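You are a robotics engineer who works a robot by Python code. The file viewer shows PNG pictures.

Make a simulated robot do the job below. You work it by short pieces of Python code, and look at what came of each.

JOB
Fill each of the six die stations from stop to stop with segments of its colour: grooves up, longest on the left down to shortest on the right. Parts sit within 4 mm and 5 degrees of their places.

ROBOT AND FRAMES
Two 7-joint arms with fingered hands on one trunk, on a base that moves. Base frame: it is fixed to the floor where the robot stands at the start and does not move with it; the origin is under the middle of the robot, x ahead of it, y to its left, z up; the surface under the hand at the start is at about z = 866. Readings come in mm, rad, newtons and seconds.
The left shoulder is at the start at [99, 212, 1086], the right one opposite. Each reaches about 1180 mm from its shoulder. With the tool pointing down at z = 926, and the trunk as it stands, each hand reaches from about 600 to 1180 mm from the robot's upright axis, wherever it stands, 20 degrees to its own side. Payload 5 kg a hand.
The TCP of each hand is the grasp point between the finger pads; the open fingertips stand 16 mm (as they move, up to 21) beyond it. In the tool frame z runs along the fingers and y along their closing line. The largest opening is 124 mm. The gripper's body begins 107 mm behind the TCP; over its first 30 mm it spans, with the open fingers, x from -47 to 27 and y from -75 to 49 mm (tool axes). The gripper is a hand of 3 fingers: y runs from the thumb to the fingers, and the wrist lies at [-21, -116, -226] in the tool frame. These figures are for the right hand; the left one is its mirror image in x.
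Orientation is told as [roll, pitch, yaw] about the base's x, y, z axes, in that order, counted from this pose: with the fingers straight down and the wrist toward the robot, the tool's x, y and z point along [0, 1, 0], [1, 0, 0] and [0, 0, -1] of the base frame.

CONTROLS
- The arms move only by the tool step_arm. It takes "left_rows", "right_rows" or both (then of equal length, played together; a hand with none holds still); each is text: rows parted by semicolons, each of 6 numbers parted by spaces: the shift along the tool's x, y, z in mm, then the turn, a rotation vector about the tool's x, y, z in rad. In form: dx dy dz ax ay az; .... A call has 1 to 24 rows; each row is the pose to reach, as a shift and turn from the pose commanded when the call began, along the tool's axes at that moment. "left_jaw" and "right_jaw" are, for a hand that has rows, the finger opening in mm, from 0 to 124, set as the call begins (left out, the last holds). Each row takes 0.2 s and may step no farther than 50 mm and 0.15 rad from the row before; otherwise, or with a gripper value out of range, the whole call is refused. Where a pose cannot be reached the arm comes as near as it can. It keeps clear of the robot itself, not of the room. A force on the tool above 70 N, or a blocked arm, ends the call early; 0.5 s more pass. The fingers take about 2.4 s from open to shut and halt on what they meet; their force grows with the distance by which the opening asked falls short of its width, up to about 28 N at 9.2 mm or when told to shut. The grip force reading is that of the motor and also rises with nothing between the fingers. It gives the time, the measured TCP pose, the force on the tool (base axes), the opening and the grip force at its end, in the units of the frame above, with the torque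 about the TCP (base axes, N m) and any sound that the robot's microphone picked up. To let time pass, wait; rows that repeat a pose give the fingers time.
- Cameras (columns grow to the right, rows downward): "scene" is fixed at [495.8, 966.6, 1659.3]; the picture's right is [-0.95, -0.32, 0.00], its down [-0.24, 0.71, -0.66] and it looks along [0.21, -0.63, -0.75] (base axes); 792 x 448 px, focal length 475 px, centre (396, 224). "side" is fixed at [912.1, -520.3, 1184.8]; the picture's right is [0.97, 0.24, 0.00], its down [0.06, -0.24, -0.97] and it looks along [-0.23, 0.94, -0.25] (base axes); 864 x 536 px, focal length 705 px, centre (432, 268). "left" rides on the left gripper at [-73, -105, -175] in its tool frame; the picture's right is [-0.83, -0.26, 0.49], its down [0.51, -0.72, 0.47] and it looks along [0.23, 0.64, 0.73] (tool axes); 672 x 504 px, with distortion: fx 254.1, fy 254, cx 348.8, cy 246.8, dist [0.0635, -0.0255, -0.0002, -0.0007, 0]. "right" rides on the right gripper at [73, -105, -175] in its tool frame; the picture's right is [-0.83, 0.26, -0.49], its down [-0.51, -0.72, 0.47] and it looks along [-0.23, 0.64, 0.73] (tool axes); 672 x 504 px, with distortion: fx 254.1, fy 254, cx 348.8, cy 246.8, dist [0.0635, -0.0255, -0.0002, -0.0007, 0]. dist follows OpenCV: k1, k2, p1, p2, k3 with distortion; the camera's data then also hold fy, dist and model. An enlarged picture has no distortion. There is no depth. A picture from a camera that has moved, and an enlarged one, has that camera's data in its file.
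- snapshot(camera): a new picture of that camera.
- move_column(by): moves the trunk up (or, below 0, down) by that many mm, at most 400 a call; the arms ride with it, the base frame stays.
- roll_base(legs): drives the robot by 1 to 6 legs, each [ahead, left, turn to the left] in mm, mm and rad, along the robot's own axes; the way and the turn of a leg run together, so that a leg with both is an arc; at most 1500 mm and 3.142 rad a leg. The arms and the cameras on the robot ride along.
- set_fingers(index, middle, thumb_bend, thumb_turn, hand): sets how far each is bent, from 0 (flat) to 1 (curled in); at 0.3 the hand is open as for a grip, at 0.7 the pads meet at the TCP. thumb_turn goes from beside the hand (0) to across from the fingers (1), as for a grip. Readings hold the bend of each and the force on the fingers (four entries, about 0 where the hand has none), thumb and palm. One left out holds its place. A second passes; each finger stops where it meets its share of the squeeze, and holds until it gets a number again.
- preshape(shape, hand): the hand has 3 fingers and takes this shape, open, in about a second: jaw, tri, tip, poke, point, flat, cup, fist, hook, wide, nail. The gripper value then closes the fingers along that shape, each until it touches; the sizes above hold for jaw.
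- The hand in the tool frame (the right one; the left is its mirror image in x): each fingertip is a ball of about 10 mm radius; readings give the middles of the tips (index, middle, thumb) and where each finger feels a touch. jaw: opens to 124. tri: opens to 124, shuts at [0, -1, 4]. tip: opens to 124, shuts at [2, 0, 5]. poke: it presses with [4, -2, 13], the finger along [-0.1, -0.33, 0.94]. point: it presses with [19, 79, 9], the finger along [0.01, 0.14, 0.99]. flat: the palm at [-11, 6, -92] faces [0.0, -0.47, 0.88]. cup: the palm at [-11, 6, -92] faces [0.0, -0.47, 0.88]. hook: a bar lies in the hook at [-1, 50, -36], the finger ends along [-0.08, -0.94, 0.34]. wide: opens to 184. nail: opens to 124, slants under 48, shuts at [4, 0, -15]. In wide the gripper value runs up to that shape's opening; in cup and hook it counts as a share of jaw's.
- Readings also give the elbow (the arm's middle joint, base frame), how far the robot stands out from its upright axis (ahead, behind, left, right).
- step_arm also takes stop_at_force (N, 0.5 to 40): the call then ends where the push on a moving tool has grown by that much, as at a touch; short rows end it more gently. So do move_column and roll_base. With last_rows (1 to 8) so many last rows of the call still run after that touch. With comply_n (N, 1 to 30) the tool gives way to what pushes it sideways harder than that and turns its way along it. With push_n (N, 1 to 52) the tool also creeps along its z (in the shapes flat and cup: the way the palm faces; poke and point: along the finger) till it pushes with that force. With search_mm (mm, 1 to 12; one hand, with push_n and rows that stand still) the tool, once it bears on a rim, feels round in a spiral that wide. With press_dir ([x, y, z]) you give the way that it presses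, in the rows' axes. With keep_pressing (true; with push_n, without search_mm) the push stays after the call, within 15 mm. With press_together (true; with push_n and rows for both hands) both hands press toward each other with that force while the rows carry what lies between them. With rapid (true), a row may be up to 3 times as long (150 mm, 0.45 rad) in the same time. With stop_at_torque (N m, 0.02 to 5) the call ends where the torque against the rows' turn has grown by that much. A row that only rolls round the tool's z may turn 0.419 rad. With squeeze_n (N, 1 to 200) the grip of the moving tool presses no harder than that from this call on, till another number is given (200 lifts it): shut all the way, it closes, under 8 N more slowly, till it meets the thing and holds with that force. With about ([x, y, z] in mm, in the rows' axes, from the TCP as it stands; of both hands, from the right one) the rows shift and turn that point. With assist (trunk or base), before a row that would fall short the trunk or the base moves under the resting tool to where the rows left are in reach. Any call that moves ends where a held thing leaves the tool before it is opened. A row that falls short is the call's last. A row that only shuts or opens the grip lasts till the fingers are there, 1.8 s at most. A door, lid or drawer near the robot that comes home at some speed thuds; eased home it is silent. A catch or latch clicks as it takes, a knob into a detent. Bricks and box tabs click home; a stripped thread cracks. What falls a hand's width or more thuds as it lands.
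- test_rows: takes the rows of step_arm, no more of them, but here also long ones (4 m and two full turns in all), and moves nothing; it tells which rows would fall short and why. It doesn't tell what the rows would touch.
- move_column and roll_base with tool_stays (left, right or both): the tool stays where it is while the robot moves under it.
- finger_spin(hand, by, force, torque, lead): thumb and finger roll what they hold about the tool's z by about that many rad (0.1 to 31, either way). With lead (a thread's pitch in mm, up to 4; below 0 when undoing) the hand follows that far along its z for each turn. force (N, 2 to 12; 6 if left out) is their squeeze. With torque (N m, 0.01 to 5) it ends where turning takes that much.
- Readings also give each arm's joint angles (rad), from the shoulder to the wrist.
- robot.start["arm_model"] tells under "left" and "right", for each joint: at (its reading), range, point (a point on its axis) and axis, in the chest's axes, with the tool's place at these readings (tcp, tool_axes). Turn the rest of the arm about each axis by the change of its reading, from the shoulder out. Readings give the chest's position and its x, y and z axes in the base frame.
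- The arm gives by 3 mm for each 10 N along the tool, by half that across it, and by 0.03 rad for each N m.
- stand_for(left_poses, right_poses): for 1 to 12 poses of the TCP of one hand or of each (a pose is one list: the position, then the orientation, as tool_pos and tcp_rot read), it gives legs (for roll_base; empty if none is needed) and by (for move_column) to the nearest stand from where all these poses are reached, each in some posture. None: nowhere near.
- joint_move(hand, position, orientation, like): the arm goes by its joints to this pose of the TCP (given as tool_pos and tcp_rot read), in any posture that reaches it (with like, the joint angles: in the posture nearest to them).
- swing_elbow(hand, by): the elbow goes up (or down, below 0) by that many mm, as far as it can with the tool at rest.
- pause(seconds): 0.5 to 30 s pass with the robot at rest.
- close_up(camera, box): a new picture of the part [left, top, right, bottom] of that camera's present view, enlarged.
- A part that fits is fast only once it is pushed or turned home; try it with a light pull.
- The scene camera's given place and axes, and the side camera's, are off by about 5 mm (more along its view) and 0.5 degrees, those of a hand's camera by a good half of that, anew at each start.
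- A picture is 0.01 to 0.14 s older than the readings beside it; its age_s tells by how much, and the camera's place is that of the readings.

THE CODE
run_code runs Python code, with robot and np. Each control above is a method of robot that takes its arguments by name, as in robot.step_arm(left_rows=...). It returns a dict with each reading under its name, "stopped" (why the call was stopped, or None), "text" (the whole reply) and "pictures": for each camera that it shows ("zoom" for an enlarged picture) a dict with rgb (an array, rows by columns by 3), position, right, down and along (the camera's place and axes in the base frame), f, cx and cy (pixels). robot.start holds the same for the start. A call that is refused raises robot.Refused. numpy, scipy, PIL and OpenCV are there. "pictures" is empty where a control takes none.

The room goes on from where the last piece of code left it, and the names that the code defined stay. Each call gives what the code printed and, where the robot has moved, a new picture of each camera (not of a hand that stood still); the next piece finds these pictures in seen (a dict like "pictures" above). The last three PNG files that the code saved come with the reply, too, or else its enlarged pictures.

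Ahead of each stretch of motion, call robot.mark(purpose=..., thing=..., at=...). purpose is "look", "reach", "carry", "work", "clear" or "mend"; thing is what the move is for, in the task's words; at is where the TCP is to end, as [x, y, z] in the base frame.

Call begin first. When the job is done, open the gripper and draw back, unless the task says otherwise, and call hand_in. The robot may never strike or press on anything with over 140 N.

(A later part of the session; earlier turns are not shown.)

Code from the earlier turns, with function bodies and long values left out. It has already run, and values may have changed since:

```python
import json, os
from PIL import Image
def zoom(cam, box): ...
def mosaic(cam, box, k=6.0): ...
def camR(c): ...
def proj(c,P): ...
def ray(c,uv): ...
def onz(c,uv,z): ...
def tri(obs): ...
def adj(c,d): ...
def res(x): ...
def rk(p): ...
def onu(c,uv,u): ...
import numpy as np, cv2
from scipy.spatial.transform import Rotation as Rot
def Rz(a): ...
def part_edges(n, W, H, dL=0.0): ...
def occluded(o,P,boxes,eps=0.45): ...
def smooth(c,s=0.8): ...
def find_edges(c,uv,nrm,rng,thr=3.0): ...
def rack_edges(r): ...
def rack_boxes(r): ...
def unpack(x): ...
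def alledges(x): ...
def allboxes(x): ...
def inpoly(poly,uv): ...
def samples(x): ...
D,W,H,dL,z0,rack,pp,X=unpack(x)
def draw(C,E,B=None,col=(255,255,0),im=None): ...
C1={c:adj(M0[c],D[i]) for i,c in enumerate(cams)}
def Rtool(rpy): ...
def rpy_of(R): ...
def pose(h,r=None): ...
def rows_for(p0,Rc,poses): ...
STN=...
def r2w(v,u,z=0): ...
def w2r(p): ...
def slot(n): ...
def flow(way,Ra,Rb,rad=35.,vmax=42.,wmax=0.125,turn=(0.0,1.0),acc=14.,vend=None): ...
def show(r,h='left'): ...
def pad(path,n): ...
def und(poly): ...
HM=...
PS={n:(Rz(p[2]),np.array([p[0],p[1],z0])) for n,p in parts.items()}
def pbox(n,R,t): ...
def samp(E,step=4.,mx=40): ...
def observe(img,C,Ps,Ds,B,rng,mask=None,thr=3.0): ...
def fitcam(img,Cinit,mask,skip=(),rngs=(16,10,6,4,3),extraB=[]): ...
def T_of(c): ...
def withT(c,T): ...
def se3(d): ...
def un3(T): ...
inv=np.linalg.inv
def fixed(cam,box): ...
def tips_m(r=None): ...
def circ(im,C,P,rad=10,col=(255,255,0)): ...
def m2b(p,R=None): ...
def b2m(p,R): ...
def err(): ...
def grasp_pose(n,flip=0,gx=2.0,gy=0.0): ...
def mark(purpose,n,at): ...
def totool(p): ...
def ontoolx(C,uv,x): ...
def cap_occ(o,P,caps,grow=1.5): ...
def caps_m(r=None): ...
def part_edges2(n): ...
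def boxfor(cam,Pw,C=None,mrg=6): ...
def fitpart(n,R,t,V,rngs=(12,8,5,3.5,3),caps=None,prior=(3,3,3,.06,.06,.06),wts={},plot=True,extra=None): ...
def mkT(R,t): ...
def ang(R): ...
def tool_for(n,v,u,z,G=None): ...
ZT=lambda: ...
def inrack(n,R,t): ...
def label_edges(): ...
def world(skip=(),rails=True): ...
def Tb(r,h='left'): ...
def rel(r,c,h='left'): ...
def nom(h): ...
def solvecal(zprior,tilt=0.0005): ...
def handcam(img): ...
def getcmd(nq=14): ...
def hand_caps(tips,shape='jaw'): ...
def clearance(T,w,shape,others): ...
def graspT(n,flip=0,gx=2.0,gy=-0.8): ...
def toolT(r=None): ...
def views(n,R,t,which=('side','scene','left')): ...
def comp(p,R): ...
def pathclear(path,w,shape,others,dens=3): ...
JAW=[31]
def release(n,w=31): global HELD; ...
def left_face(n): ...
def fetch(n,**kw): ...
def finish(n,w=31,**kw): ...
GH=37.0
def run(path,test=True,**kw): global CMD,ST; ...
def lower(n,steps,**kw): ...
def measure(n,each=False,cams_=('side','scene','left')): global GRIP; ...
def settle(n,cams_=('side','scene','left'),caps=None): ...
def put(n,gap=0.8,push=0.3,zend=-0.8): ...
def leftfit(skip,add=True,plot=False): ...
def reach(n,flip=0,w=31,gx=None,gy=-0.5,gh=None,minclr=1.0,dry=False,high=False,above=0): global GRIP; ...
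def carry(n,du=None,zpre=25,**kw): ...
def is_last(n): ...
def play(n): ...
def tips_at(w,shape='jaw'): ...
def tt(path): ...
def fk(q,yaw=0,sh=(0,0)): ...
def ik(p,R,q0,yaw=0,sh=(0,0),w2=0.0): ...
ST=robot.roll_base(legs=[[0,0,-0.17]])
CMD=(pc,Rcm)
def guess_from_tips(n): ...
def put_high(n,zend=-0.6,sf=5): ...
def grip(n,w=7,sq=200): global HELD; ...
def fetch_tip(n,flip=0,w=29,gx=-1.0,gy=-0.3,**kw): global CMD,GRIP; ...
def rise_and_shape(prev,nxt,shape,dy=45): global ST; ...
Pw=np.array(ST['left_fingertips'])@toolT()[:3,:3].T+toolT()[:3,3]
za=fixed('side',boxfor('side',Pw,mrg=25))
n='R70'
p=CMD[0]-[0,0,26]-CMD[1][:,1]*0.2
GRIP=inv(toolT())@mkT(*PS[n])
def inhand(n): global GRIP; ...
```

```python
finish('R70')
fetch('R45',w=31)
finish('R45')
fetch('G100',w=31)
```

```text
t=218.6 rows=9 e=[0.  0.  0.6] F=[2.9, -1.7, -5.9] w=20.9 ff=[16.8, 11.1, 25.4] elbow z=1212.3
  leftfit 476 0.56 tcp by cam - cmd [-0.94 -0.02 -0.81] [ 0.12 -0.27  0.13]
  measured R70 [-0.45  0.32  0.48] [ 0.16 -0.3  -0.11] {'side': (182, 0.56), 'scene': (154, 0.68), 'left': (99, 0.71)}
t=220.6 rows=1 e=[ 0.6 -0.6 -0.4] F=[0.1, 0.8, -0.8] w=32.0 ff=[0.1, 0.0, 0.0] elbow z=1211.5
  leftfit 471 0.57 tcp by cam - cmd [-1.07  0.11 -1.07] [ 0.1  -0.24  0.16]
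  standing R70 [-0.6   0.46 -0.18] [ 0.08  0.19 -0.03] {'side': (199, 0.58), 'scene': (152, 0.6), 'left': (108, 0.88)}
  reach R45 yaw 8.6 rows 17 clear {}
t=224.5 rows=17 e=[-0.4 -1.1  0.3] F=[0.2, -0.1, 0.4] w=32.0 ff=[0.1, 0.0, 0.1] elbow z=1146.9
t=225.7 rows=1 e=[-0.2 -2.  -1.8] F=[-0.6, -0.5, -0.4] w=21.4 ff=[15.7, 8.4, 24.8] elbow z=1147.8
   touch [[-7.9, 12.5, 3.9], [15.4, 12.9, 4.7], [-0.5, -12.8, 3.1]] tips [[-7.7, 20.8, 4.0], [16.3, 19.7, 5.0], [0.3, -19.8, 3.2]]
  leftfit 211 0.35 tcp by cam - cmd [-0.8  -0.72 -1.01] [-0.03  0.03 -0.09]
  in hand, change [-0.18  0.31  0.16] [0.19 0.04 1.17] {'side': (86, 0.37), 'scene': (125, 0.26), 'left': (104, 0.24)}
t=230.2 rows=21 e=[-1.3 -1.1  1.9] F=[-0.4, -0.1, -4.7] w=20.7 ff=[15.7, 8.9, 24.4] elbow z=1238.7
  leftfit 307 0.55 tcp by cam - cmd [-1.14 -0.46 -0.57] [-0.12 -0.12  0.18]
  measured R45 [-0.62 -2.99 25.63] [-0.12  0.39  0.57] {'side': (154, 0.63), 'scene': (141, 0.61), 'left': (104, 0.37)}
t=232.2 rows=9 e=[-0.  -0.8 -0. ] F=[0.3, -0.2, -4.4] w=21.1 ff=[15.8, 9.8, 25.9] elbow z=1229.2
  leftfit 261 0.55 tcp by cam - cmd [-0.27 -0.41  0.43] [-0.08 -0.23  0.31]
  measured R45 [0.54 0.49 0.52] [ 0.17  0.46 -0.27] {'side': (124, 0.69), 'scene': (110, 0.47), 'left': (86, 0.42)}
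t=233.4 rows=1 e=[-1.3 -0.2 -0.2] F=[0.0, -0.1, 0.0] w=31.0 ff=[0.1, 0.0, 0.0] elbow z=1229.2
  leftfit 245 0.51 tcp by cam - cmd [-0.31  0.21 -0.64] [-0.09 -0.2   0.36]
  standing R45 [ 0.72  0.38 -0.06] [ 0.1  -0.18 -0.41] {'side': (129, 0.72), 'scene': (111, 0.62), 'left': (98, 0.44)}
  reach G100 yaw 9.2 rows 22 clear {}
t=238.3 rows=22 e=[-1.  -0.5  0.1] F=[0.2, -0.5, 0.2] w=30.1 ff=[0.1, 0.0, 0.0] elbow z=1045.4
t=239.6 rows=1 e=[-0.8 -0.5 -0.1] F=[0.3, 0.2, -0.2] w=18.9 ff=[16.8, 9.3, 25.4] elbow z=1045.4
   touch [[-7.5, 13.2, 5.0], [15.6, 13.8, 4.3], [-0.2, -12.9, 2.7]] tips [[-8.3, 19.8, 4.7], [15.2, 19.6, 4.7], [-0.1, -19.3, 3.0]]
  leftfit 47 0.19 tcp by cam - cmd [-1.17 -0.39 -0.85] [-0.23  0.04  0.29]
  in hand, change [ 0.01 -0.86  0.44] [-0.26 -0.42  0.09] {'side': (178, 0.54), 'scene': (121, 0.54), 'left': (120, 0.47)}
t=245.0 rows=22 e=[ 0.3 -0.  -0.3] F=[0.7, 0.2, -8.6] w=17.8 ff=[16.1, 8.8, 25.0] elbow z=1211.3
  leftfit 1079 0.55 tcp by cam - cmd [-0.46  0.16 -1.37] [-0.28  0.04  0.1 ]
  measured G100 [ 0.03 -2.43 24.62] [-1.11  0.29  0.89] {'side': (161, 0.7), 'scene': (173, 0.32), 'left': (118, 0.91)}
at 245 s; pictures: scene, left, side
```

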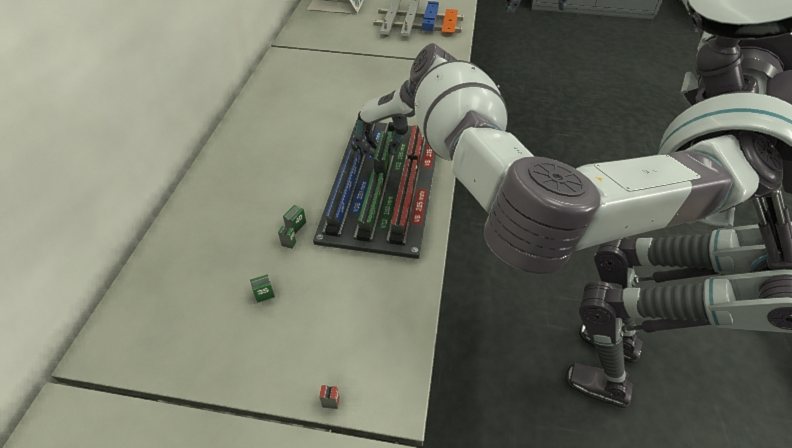

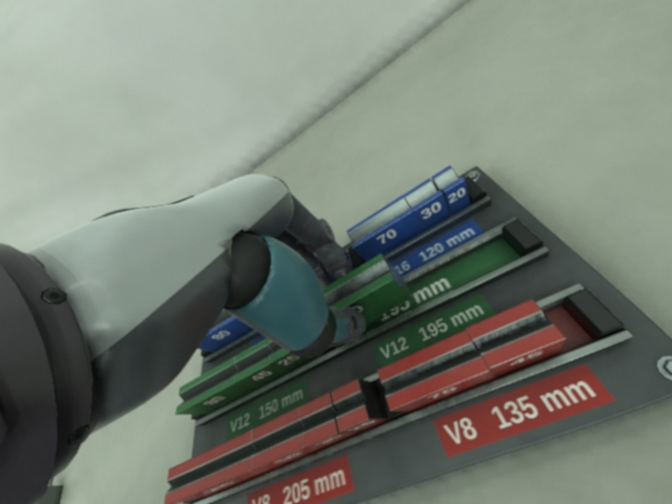

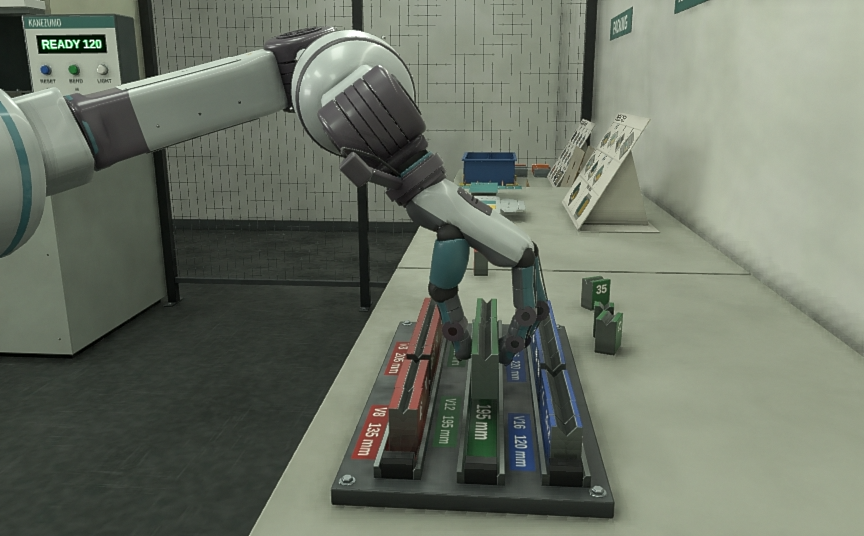

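```python
measure('G100')
finish('G100',29)
fetch('G40',w=29,gx=3.0,minclr=-1)
```

```text
leftfit 1079 0.56 tcp by cam - cmd [-0.46  0.16 -1.35] [-0.27  0.04  0.1 ]
  measured G100 [ 0.03 -2.42 24.63] [-1.11  0.28  0.89] {'side': (161, 0.76), 'scene': (174, 0.34), 'left': (117, 0.88)}
t=247.4 rows=9 e=[-0.  -2.6  0.4] F=[0.3, -0.4, -9.1] w=17.8 ff=[16.1, 8.7, 25.0] elbow z=1204.4
  leftfit 940 0.58 tcp by cam - cmd [-0.83 -0.64 -0.25] [-0.14 -0.16  0.24]
  measured G100 [ 0.51 -0.18  0.53] [ 0.39 -1.34 -0.  ] {'side': (188, 0.58), 'scene': (135, 0.25), 'left': (96, 0.61)}
t=249.6 rows=1 e=[-0.3 -1.4  0.5] F=[0.3, -0.3, -0.9] w=26.9 ff=[0.0, 0.1, 0.1] elbow z=1204.4
  leftfit 954 0.63 tcp by cam - cmd [-1.11 -0.56 -0.49] [-0.16 -0.18  0.25]
  standing G100 [ 0.73 -0.23  0.48] [ 0.03 -1.25 -0.  ] {'side': (212, 0.66), 'scene': (138, 0.94), 'left': (104, 0.43)}
  reach G40 yaw -12.1 rows 13 clear {'B35': 2.4}
t=252.5 rows=13 e=[-0.6  1.1 -0.7] F=[-0.1, -0.4, -0.1] w=26.9 ff=[0.1, 0.1, 0.1] elbow z=1152.2
t=253.7 rows=1 e=[-0.5  0.9 -1. ] F=[0.6, 0.5, -0.4] w=18.8 ff=[17.6, 8.9, 26.8] elbow z=1152.2
   touch [[-8.4, 12.7, 5.2], [16.2, 12.7, 4.8], [0.3, -12.5, 2.6]] tips [[-7.7, 18.5, 4.3], [16.0, 19.6, 4.9], [0.4, -21.3, 3.1]]
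  leftfit 454 0.5 tcp by cam - cmd [-0.66  0.52 -2.63] [-0.    0.6   0.08]
  in hand, change [-0.7   0.13 -0.1 ] [0.65 0.2  0.38] {'side': (146, 0.73), 'scene': (109, 0.29), 'left': (93, 0.33)}
t=257.4 rows=17 e=[ 1.5 -1.3 -0.6] F=[-0.8, 0.1, -2.9] w=18.7 ff=[17.3, 8.9, 26.1] elbow z=1234.6
  leftfit 758 0.56 tcp by cam - cmd [-0.83 -0.6  -0.79] [-0.29 -0.07 -0.24]
  measured G40 [-0.42 -3.39 25.36] [0.56 0.06 0.82] {'side': (138, 0.85), 'scene': (121, 0.48), 'left': (94, 0.69)}
at 257 s; pictures: scene, left, side
```

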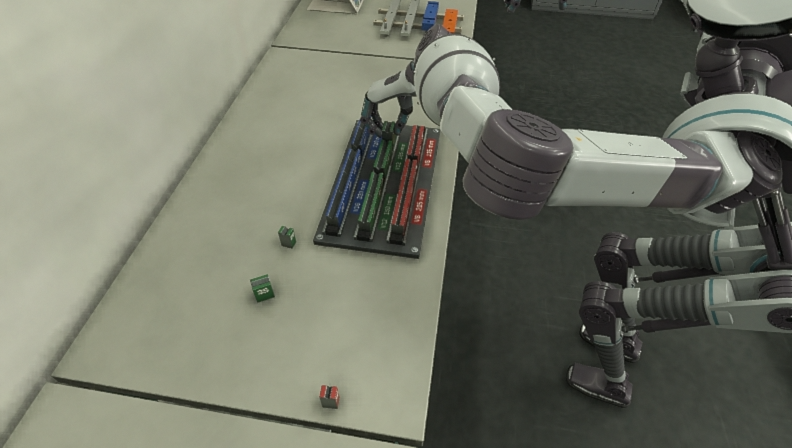

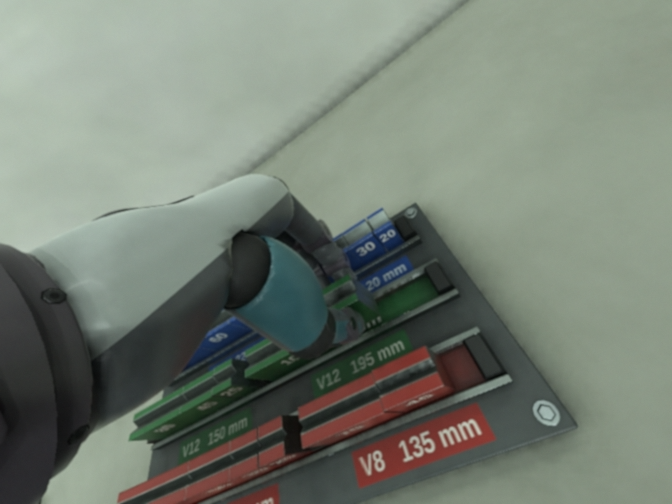

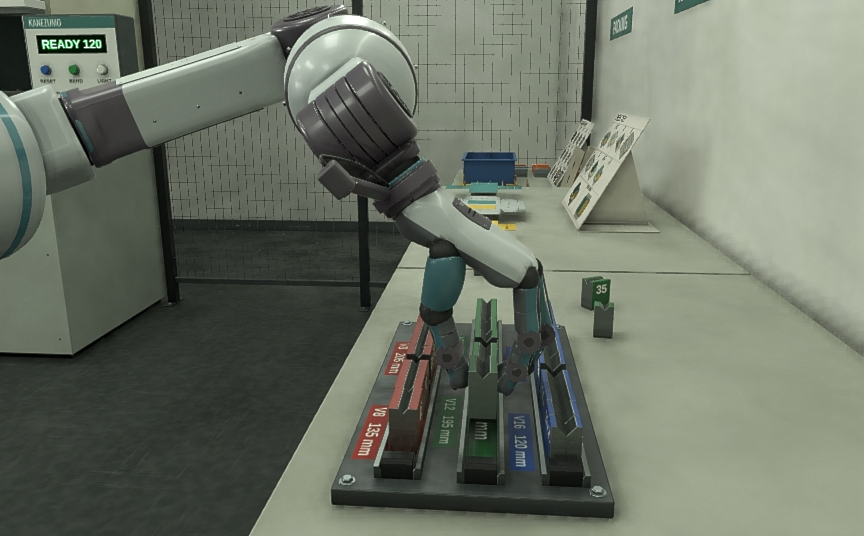

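```python
finish('G40',29,push=0.5)
rise_and_shape('G40','G35','tip')
reach('G35',flip=0,w=29,high=True,dry=True)
fetch_tip('G35',flip=0,high=True)
```

```text
t=259.5 rows=9 e=[ 1.  -1.2  1.2] F=[0.8, -1.8, -3.2] w=18.6 ff=[17.1, 9.4, 26.1] elbow z=1216.2
  leftfit 645 0.56 tcp by cam - cmd [-0.15 -0.62  0.63] [-0.29 -0.11  0.1 ]
  measured G40 [0.57 0.46 0.71] [ 0.38  0.16 -0.2 ] {'side': (155, 0.84), 'scene': (89, 0.37), 'left': (86, 0.54)}
t=261.1 rows=1 e=[0.6 0.6 0.4] F=[0.4, 0.8, -0.8] w=27.7 ff=[0.0, 0.0, 0.0] elbow z=1216.9
  leftfit 645 0.55 tcp by cam - cmd [-0.62  0.52 -0.06] [-0.3  -0.07  0.08]
  standing G40 [0.62 0.73 0.19] [ 0.52 -1.11 -0.02] {'side': (174, 0.54), 'scene': (94, 0.65), 'left': (90, 0.61)}
t=262.8 rows=6 e=[-0.1  0.6  1.2] F=[0.0, 0.1, -1.1] w=28.9 ff=[0.0, 0.0, 0.1] elbow z=1233.2
tip [[-1.6, 69.4, 2.8], [12.8, -3.3, -53.7], [0.4, -72.0, 1.4]]
  reach G35 yaw -49.1 rows 16 clear {}
every row is in reach
left fingertips at the last pose, as now bent (base frame): [[949.0, 510.0, 883.0], [911.0, 576.0, 942.0], [857.0, 618.0, 884.0]]
  reach G35 yaw -49.1 rows 16 clear {}
t=268.3 rows=16 e=[-1.  -1.4 -0. ] F=[0.2, 0.0, 0.3] w=26.9 ff=[0.0, 0.0, 0.0] elbow z=1124.4
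t=269.5 rows=1 e=[-0.4 -0.7  0.2] F=[0.5, 0.4, -1.1] w=22.0 ff=[10.3, 0.0, 10.4] elbow z=1124.4
   touch [[-1.8, 12.9, 4.8], None, [-0.2, -13.3, 3.5]] tips [[-1.7, 19.8, 5.0], [12.9, -4.6, -62.4], [0.5, -21.4, 3.3]]
t=274.3 rows=22 e=[-0.6  0.  -0.3] F=[-0.4, 0.7, -2.5] w=22.1 ff=[10.9, 0.1, 10.8] elbow z=1256.6
  leftfit 709 0.53 tcp by cam - cmd [-1.04 -0.1  -0.18] [-0.27 -0.19 -0.25]
  measured G35 [-0.8  -2.26 52.39] [-1.36  1.05 -1.44] {'side': (140, 1.02), 'scene': (120, 0.61), 'left': (89, 0.48)}
   grip [-1.3 -1.1 36.6] [-1.36  1.05 -1.44] [[-1.7, 19.8, 5.0], [12.4, -3.1, -71.1], [-0.4, -21.0, 3.0]]
at 274 s; pictures: scene, left, side
```

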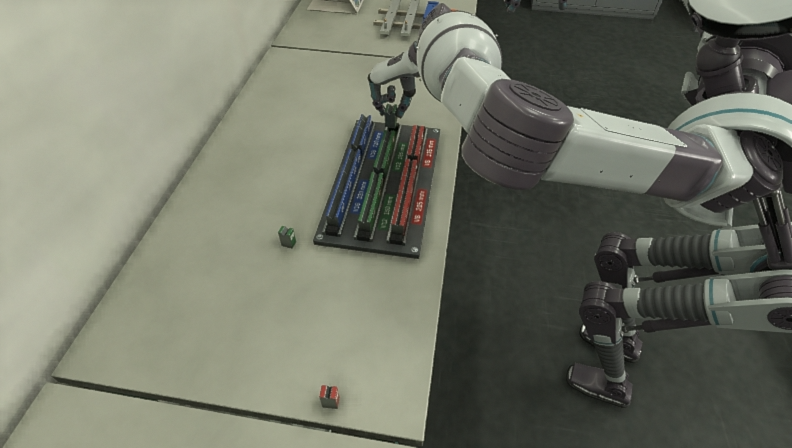

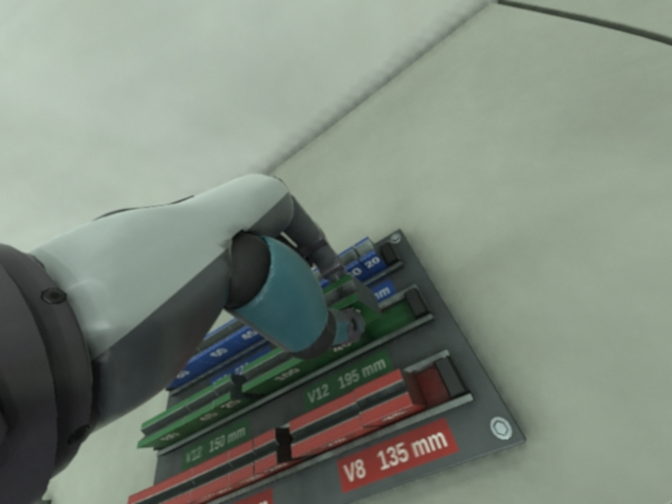

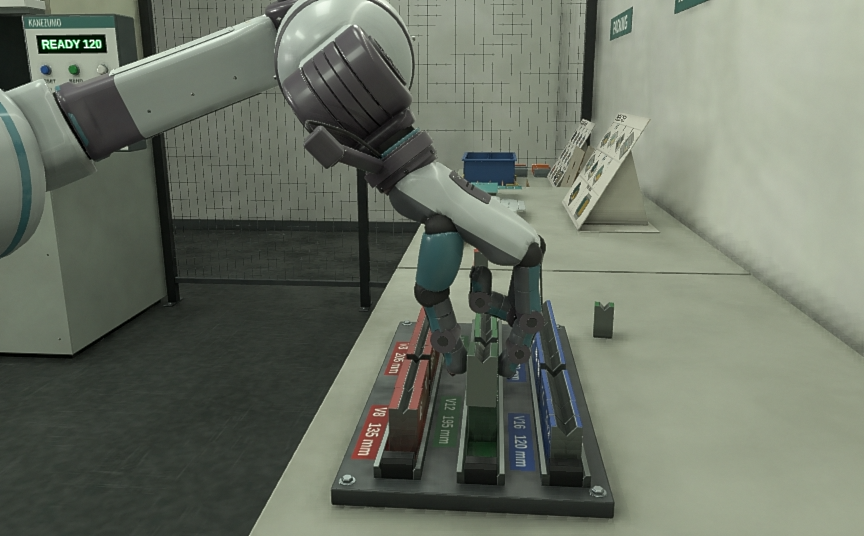

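```python
put_high('G35'); release('G35',29); settle('G35')
fetch_tip('G20')
```

```text
t=277.5 rows=14 e=[-0.8 -0.4  0.9] F=[-0.2, -0.6, -2.8] w=22.1 ff=[11.3, 0.0, 10.7] elbow z=1239.0
  leftfit 447 0.46 tcp by cam - cmd [-0.93 -0.11 -0.13] [-0.22 -0.17  0.02]
  measured G35 [ 0.6   0.42 -0.02] [ 0.48 -1.    0.04] {'side': (142, 0.81), 'scene': (76, 0.51), 'left': (82, 0.44)}
t=278.9 rows=1 e=[-0.8 -0.4  0.8] F=[-0.7, 0.3, -0.4] w=30.0 ff=[0.0, 0.0, 0.0] elbow z=1239.0
  leftfit 448 0.45 tcp by cam - cmd [-1.01  0.32 -0.25] [-0.25 -0.15  0.03]
  standing G35 [0.58 0.55 0.02] [ 0.23 -0.99 -0.18] {'side': (154, 0.98), 'scene': (83, 0.59), 'left': (90, 0.48)}
  reach G20 yaw 1.0 rows 16 clear {}
t=282.6 rows=16 e=[-0.4 -1.  -1.3] F=[-0.1, -0.5, -0.4] w=30.9 ff=[0.0, 0.0, 0.0] elbow z=1158.2
t=284.0 rows=1 e=[-0.5 -0.5 -1.3] F=[0.2, -0.7, 0.4] w=22.2 ff=[9.7, 0.1, 9.9] elbow z=1158.2
   touch [[-2.6, 13.4, 5.1], None, [0.6, -11.6, 3.5]] tips [[-2.3, 20.6, 4.4], [12.1, -5.5, -66.1], [0.0, -20.8, 2.7]]
t=288.2 rows=19 e=[-0.  -0.2  1.2] F=[0.7, -0.4, -1.4] w=22.1 ff=[10.1, 0.0, 10.0] elbow z=1271.1
  leftfit 544 0.47 tcp by cam - cmd [-1.14 -0.04  0.24] [-0.29 -0.35  0.16]
  measured G20 [ 0.44 -2.45 53.21] [-0.57 -0.67 -0.62] {'side': (102, 0.53), 'scene': (101, 0.42), 'left': (80, 0.34)}
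   grip [-1.5  0.1 35.8] [-0.57 -0.67 -0.62] [[-2.3, 20.6, 4.4], [11.9, -3.9, -70.2], [-0.9, -21.5, 2.6]]
at 288 s; pictures: scene, left, side
```

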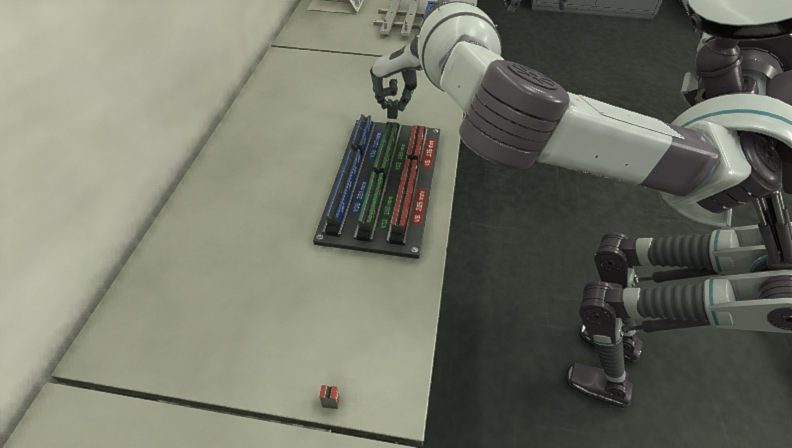

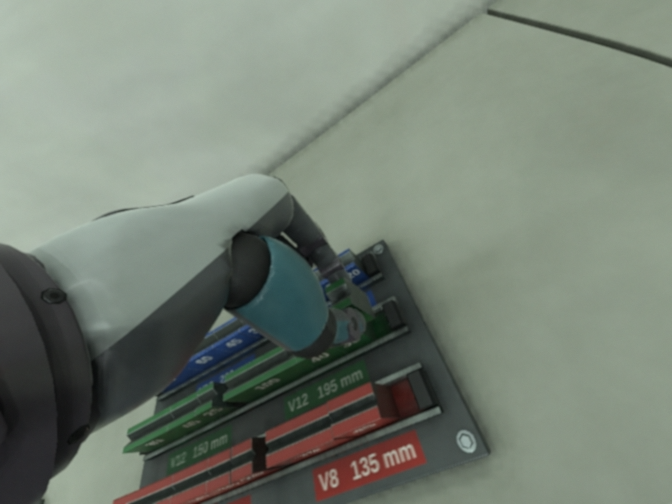

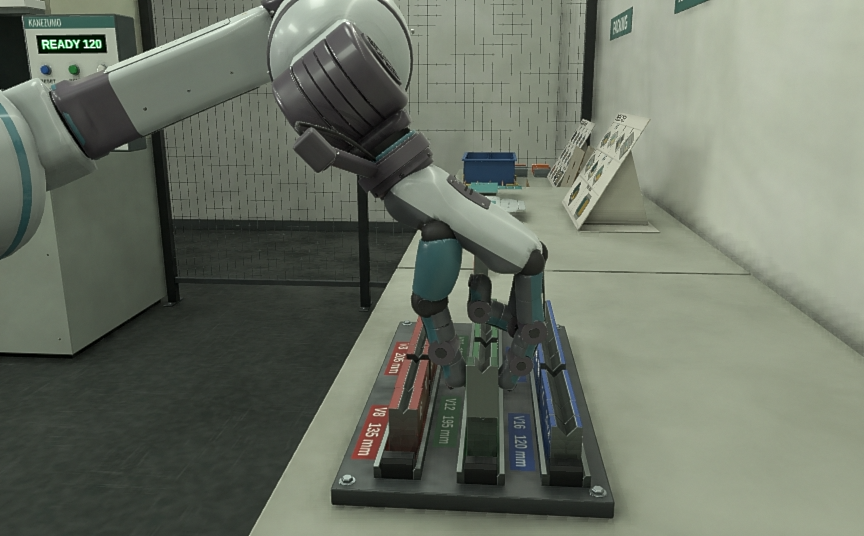

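```python
put_high('G20'); release('G20',29); settle('G20')
settle('R20',('side','scene'))
fetch_tip('R20')
```

```text
t=291.4 rows=13 e=[ 0.6 -0.1  1.6] F=[0.4, 0.4, 1.9] w=22.0 ff=[9.9, 0.1, 10.4] elbow z=1251.1
  leftfit 336 0.41 tcp by cam - cmd [-0.99  0.71  1.  ] [-0.29 -0.44  0.03]
  measured G20 [ 0.92 -0.08  0.56] [-0.   -0.57 -0.06] {'side': (92, 0.58), 'scene': (45, 0.75), 'left': (55, 0.65)}
t=292.7 rows=1 e=[-0.7 -0.2 -0.2] F=[-0.1, -0.3, -0.4] w=29.0 ff=[0.0, 0.0, 0.0] elbow z=1251.1
  leftfit 330 0.42 tcp by cam - cmd [-1.02  0.67 -0.27] [-0.28 -0.4   0.04]
  standing G20 [0.93 0.27 0.16] [ 0.45 -1.36 -1.06] {'side': (115, 1.08), 'scene': (64, 0.75), 'left': (75, 0.4)}
  standing R20 [-0.07  0.02 -0.  ] [-0.    0.18 -0.04] {'side': (0, None), 'scene': (130, 0.29)}
  reach R20 yaw 13.3 rows 23 clear {'G35': 4.6}
t=297.8 rows=23 e=[ 0.2  0.2 -2.7] F=[-0.4, 0.2, -0.5] w=29.5 ff=[0.0, 0.0, 0.0] elbow z=991.6
t=298.9 rows=1 e=[ 0.5  0.2 -2.6] F=[0.6, 0.5, -0.1] w=22.1 ff=[10.3, 0.0, 9.9] elbow z=991.6
   touch [[-2.2, 13.3, 5.2], None, [-0.1, -13.2, 2.5]] tips [[-2.3, 18.9, 4.8], [12.1, -4.0, -64.5], [0.0, -22.1, 2.2]]
t=304.1 rows=24 e=[-0.4 -0.3 -0.3] F=[0.0, 0.2, -2.2] w=21.1 ff=[9.7, 0.0, 9.6] elbow z=1277.9
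  leftfit 318 0.55 tcp by cam - cmd [-1.3   0.22 -0.31] [-0.21 -0.25  0.31]
  measured R20 [-0.88 -2.07 54.11] [-0.1  -0.39 -2.16] {'side': (110, 0.62), 'scene': (102, 0.5), 'left': (84, 0.35)}
   grip [-1.1 -1.2 34.9] [-0.11 -0.21 -2.16] [[-2.3, 18.9, 4.8], [11.9, -2.9, -70.8], [0.0, -22.1, 2.2]]
at 304 s; pictures: scene, left, side
```

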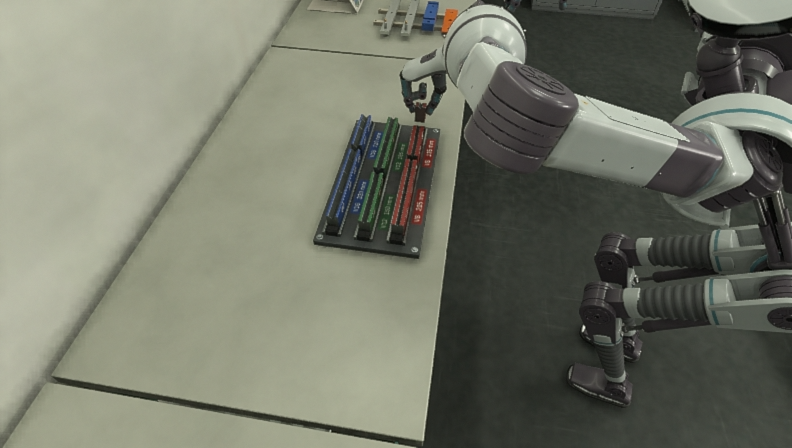

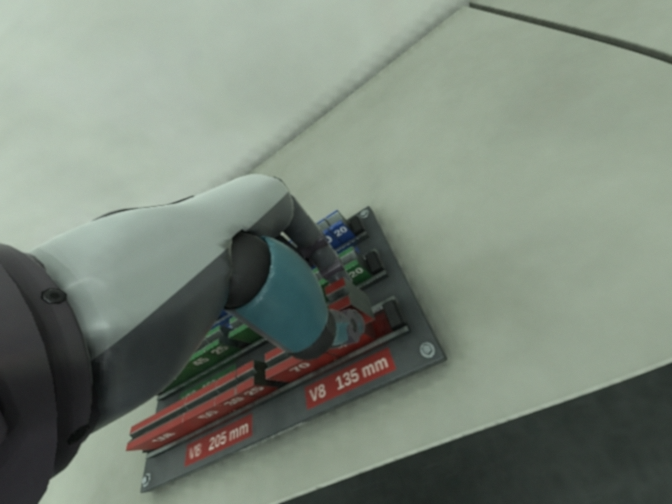

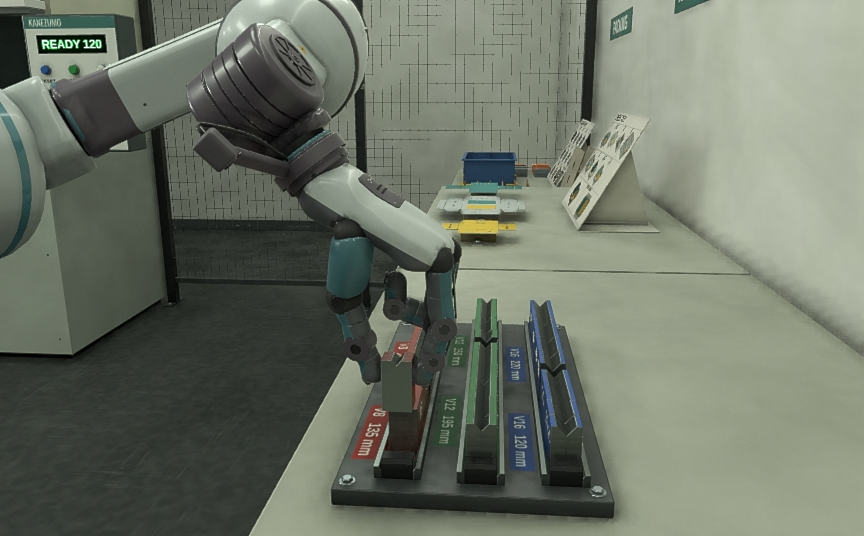

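```python
put_high('R20'); release('R20',29); settle('R20')
a=CMD[0]; end=np.array([610.,400.,1040.]); Rend=Rtool([0,0,0.0])
path=flow([a,a+[0,0,85],end],CMD[1],Rend,rad=[(50,60)],turn=(40,-1),acc=12)
k=next(i for i,(p_,_) in enumerate(path) if p_[2]>a[2]+55)+1
robot.mark(purpose='clear',thing='die stations',at=[float(v) for v in end])
d=end-a; d[2]=0; d*=30/np.linalg.norm(d)
run(flow([a,a+[0,0,66],a+d+[0,0,72]],CMD[1],CMD[1]@Rot.from_rotvec([0,0,0.005]).as_matrix(),rad=[(36,28)],acc=12))
run(flow([CMD[0],end],CMD[1],Rend,acc=12),left_jaw=124,squeeze_n=200); JAW[0]=124
if os.path.exists('fit.png'): os.remove('fit.png')
MF={'scene':mosaic('scene',[300,100,455,265]),'side':mosaic('side',[325,285,625,525],4.0),'left':mosaic('left',[330,80,672,400],3.5)}
for k_,v_ in MF.items(): Image.fromarray(v_['rgb']).save(f'final_{k_}.png')
```

```text
t=307.3 rows=14 e=[-0.6  0.7  1.7] F=[-1.0, -0.1, 0.0] w=22.5 ff=[10.0, 0.0, 11.0] elbow z=1253.7
  leftfit 201 0.39 tcp by cam - cmd [-0.74  0.33  0.33] [ 0.09 -0.01 -0.06]
  measured R20 [ 0.25 -1.5   0.11] [-0.25  0.37  0.97] {'side': (92, 0.77), 'scene': (58, 0.85), 'left': (74, 0.63)}
t=308.7 rows=1 e=[-0.7  0.8  1.7] F=[-0.8, 0.7, -0.2] w=28.2 ff=[0.0, 0.0, 0.0] elbow z=1253.7
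  leftfit 194 0.51 tcp by cam - cmd [-0.75  0.35  0.24] [ 0.06 -0.01 -0.08]
  standing R20 [ 0.35 -1.61  0.07] [-0.27 -0.05  0.92] {'side': (91, 0.62), 'scene': (69, 0.81), 'left': (84, 0.68)}
t=310.4 rows=6 e=[-1.2 -0.1  0.7] F=[-0.2, 1.2, 0.1] w=29.3 ff=[0.0, 0.1, 0.0] elbow z=1278.9
t=313.5 rows=13 e=[ 0.2  0.2 -1.3] F=[-1.0, -0.2, -0.3] w=118.5 ff=[0.1, 0.0, 0.0] elbow z=1036.8
at 314 s; pictures: scene, left, side, final_scene.png, final_side.png, final_left.png
```

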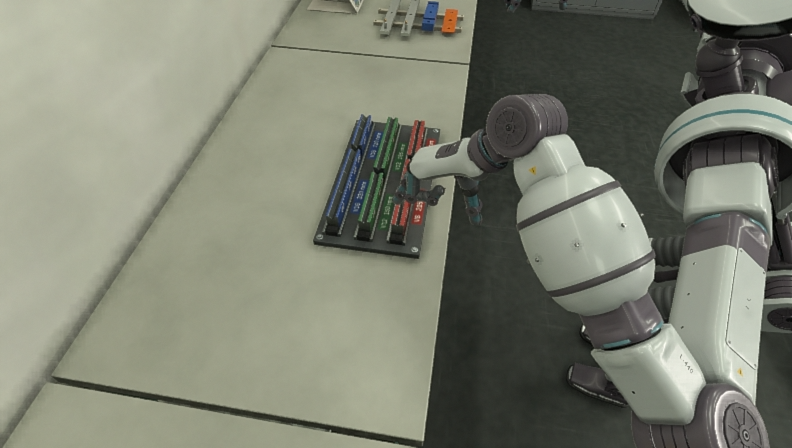

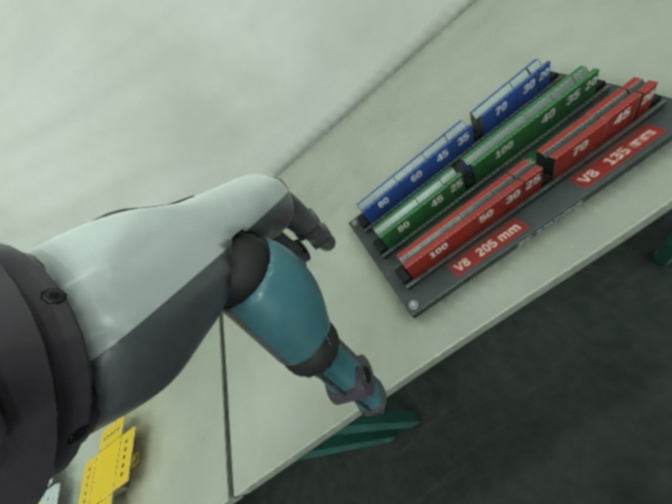

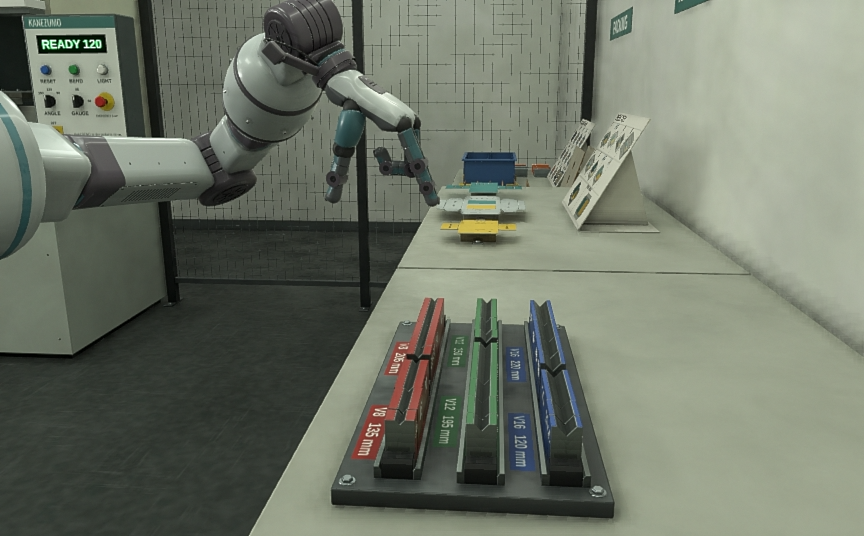

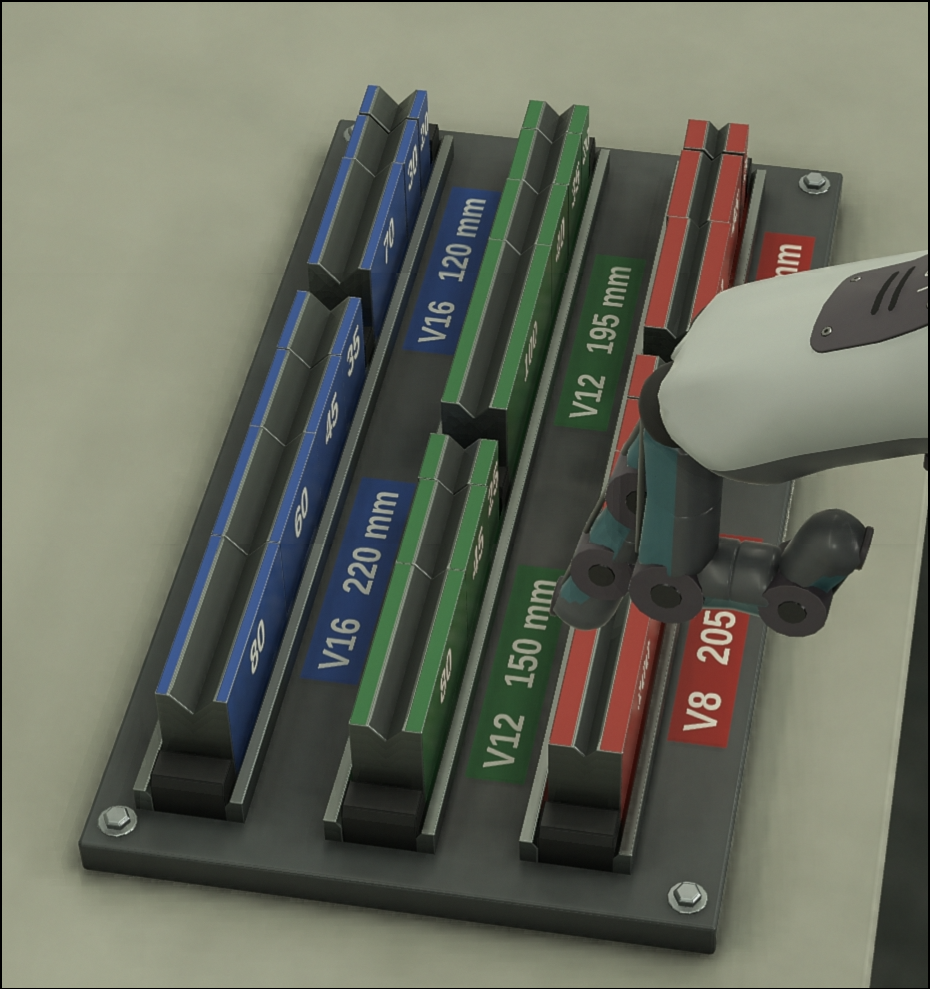

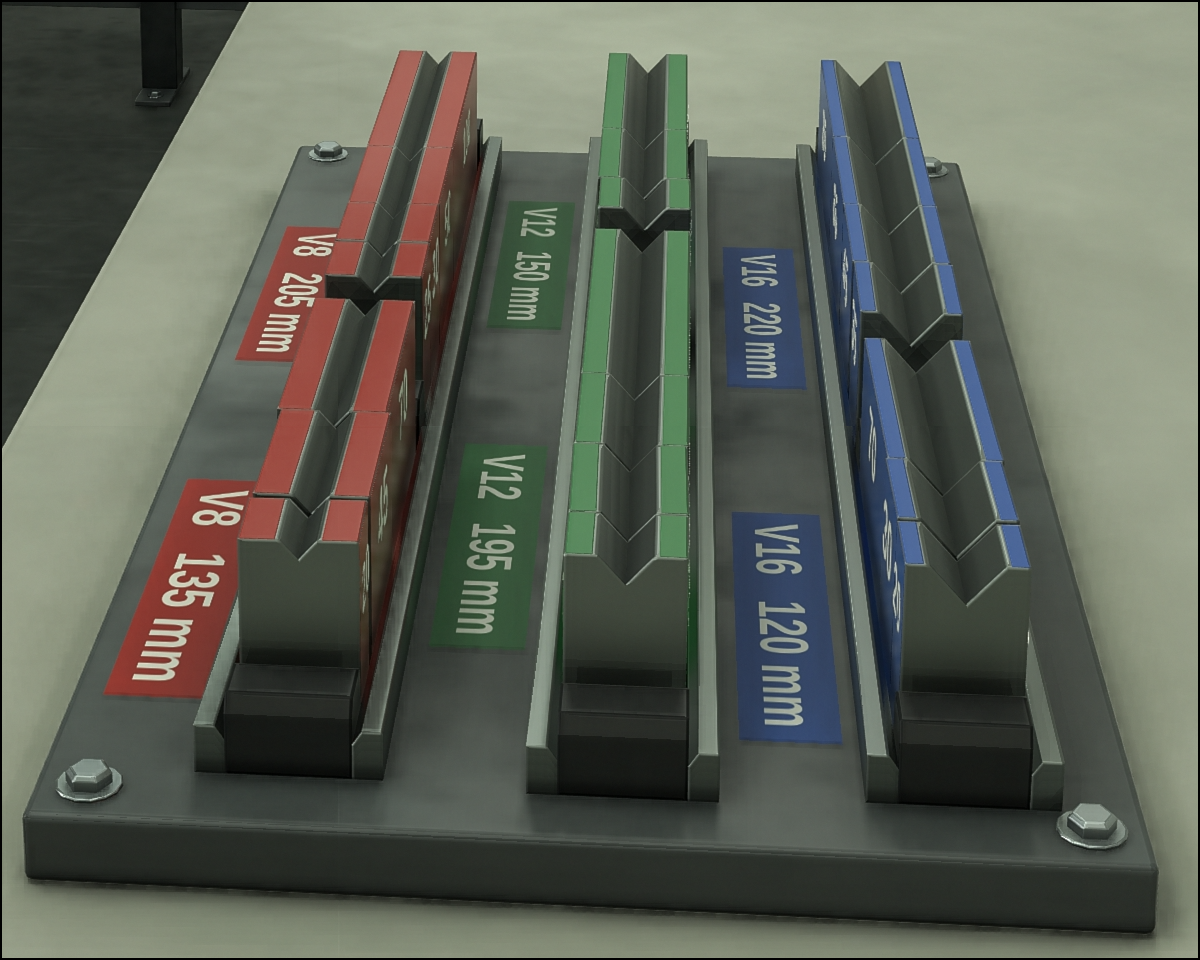

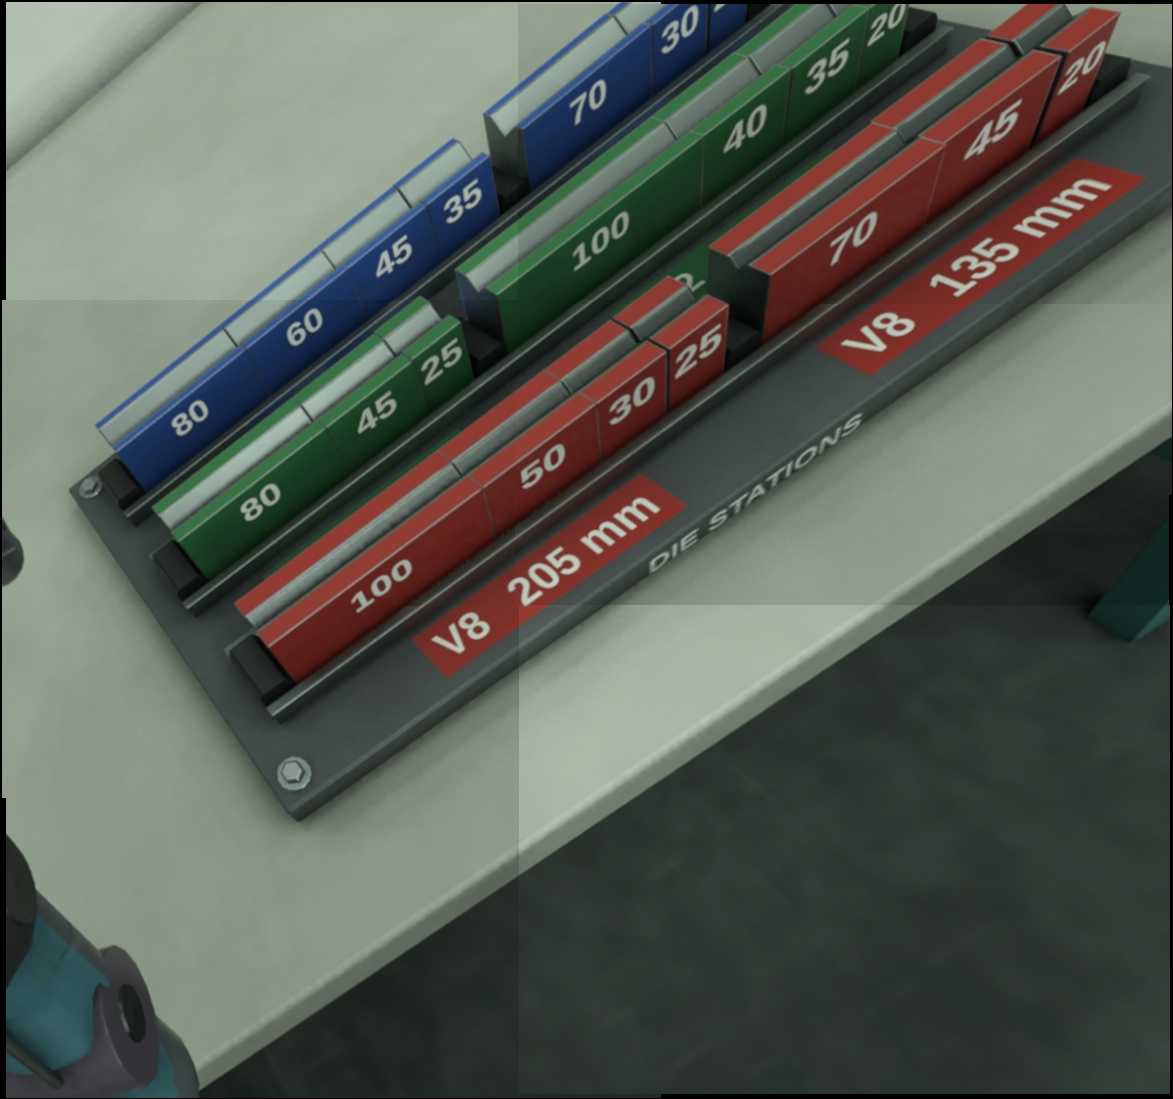

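```python
for k_ in ('scene','side'): MF[k_].update({q:C1[k_][q] for q in ('position','right','down','along')})
MF['left']=handcam(MF['left']); smooth(MF['left'])
MF['left']=fitcam(MF['left'],MF['left'],HM['left'],rngs=(6,4,3))[0]
for k_,(c,j,l) in STN.items():
    for n in l:
        a,b,i=fitpart(n,Rz(rack['th']),r2w(*slot(n),0),MF,rngs=(6,4,3),prior=(1.5,1.5,1.5,.02,.02,.02),plot=False)
        q,an=inrack(n,a,b); print(k_,n,'mm',q.round(1),'deg',an.round(1))
Image.fromarray(MF['side']['rgb'][::4,::4]).save('a.png')
```

```text
B220 B80 mm [ 0.3  0.3 -0.3] deg [ 0.2 -0.7  0.2]
B220 B60 mm [ 0.6  0.6 -0.4] deg [ 0.1 -1.  -0.1]
B220 B45 mm [ 0.6 -0.  -0.5] deg [-0.3 -0.9 -0.2]
B220 B35 mm [ 0.1 -1.1 -0.3] deg [-0.3 -0.3 -0.6]
B120 B70 mm [ 0.4  0.1 -0.4] deg [ 0.2 -0.2  0.9]
B120 B30 mm [ 0.8 -0.7 -0.6] deg [-1.  -0.2  0.2]
B120 B20 mm [ 0.9 -0.2 -0.2] deg [ 1.  -0.1 -0.1]
G150 G80 mm [0.8 0.2 0.1] deg [-0.1 -1.6  0. ]
G150 G45 mm [ 0.7 -0.9  0.1] deg [-0.8 -1.4 -0.1]
G150 G25 mm [ 1.  -0.4  0.3] deg [ 0.2 -0.9  0.8]
G195 G100 mm [0.4 0.2 0.5] deg [-0.2 -0.7 -0.2]
G195 G40 mm [0.2 0.1 0.4] deg [ 0.  -0.5 -0.1]
G195 G35 mm [-0.6  0.7  0.2] deg [ 0.2  0.2 -0.7]
G195 G20 mm [ 0.6 -0.6  0.1] deg [ 0.1 -1.3 -0.2]
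R205 R100 mm [0.4 0.1 0.2] deg [-0.1 -1.3 -0.1]
R205 R50 mm [1.  0.2 0.2] deg [-0.2 -2.  -0.2]
R205 R30 mm [ 0.7 -0.4  0.3] deg [-0.2 -1.6  0.2]
R205 R25 mm [-0.2  0.9 -0.3] deg [1.1 0.  0.4]
R135 R70 mm [0.4 0.2 0.2] deg [-0.2 -1.2 -0.1]
R135 R45 mm [ 0.8 -0.   0.1] deg [ 0.1 -0.5  0.2]
R135 R20 mm [ 0.2  1.2 -0.4] deg [1.9 0.  0.4]
at 314 s; pictures: a.png
```

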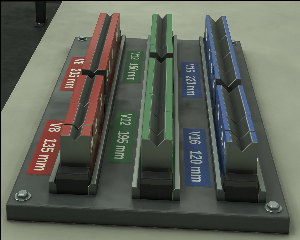

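Request:
hand_in()

```text
Handed in.
```

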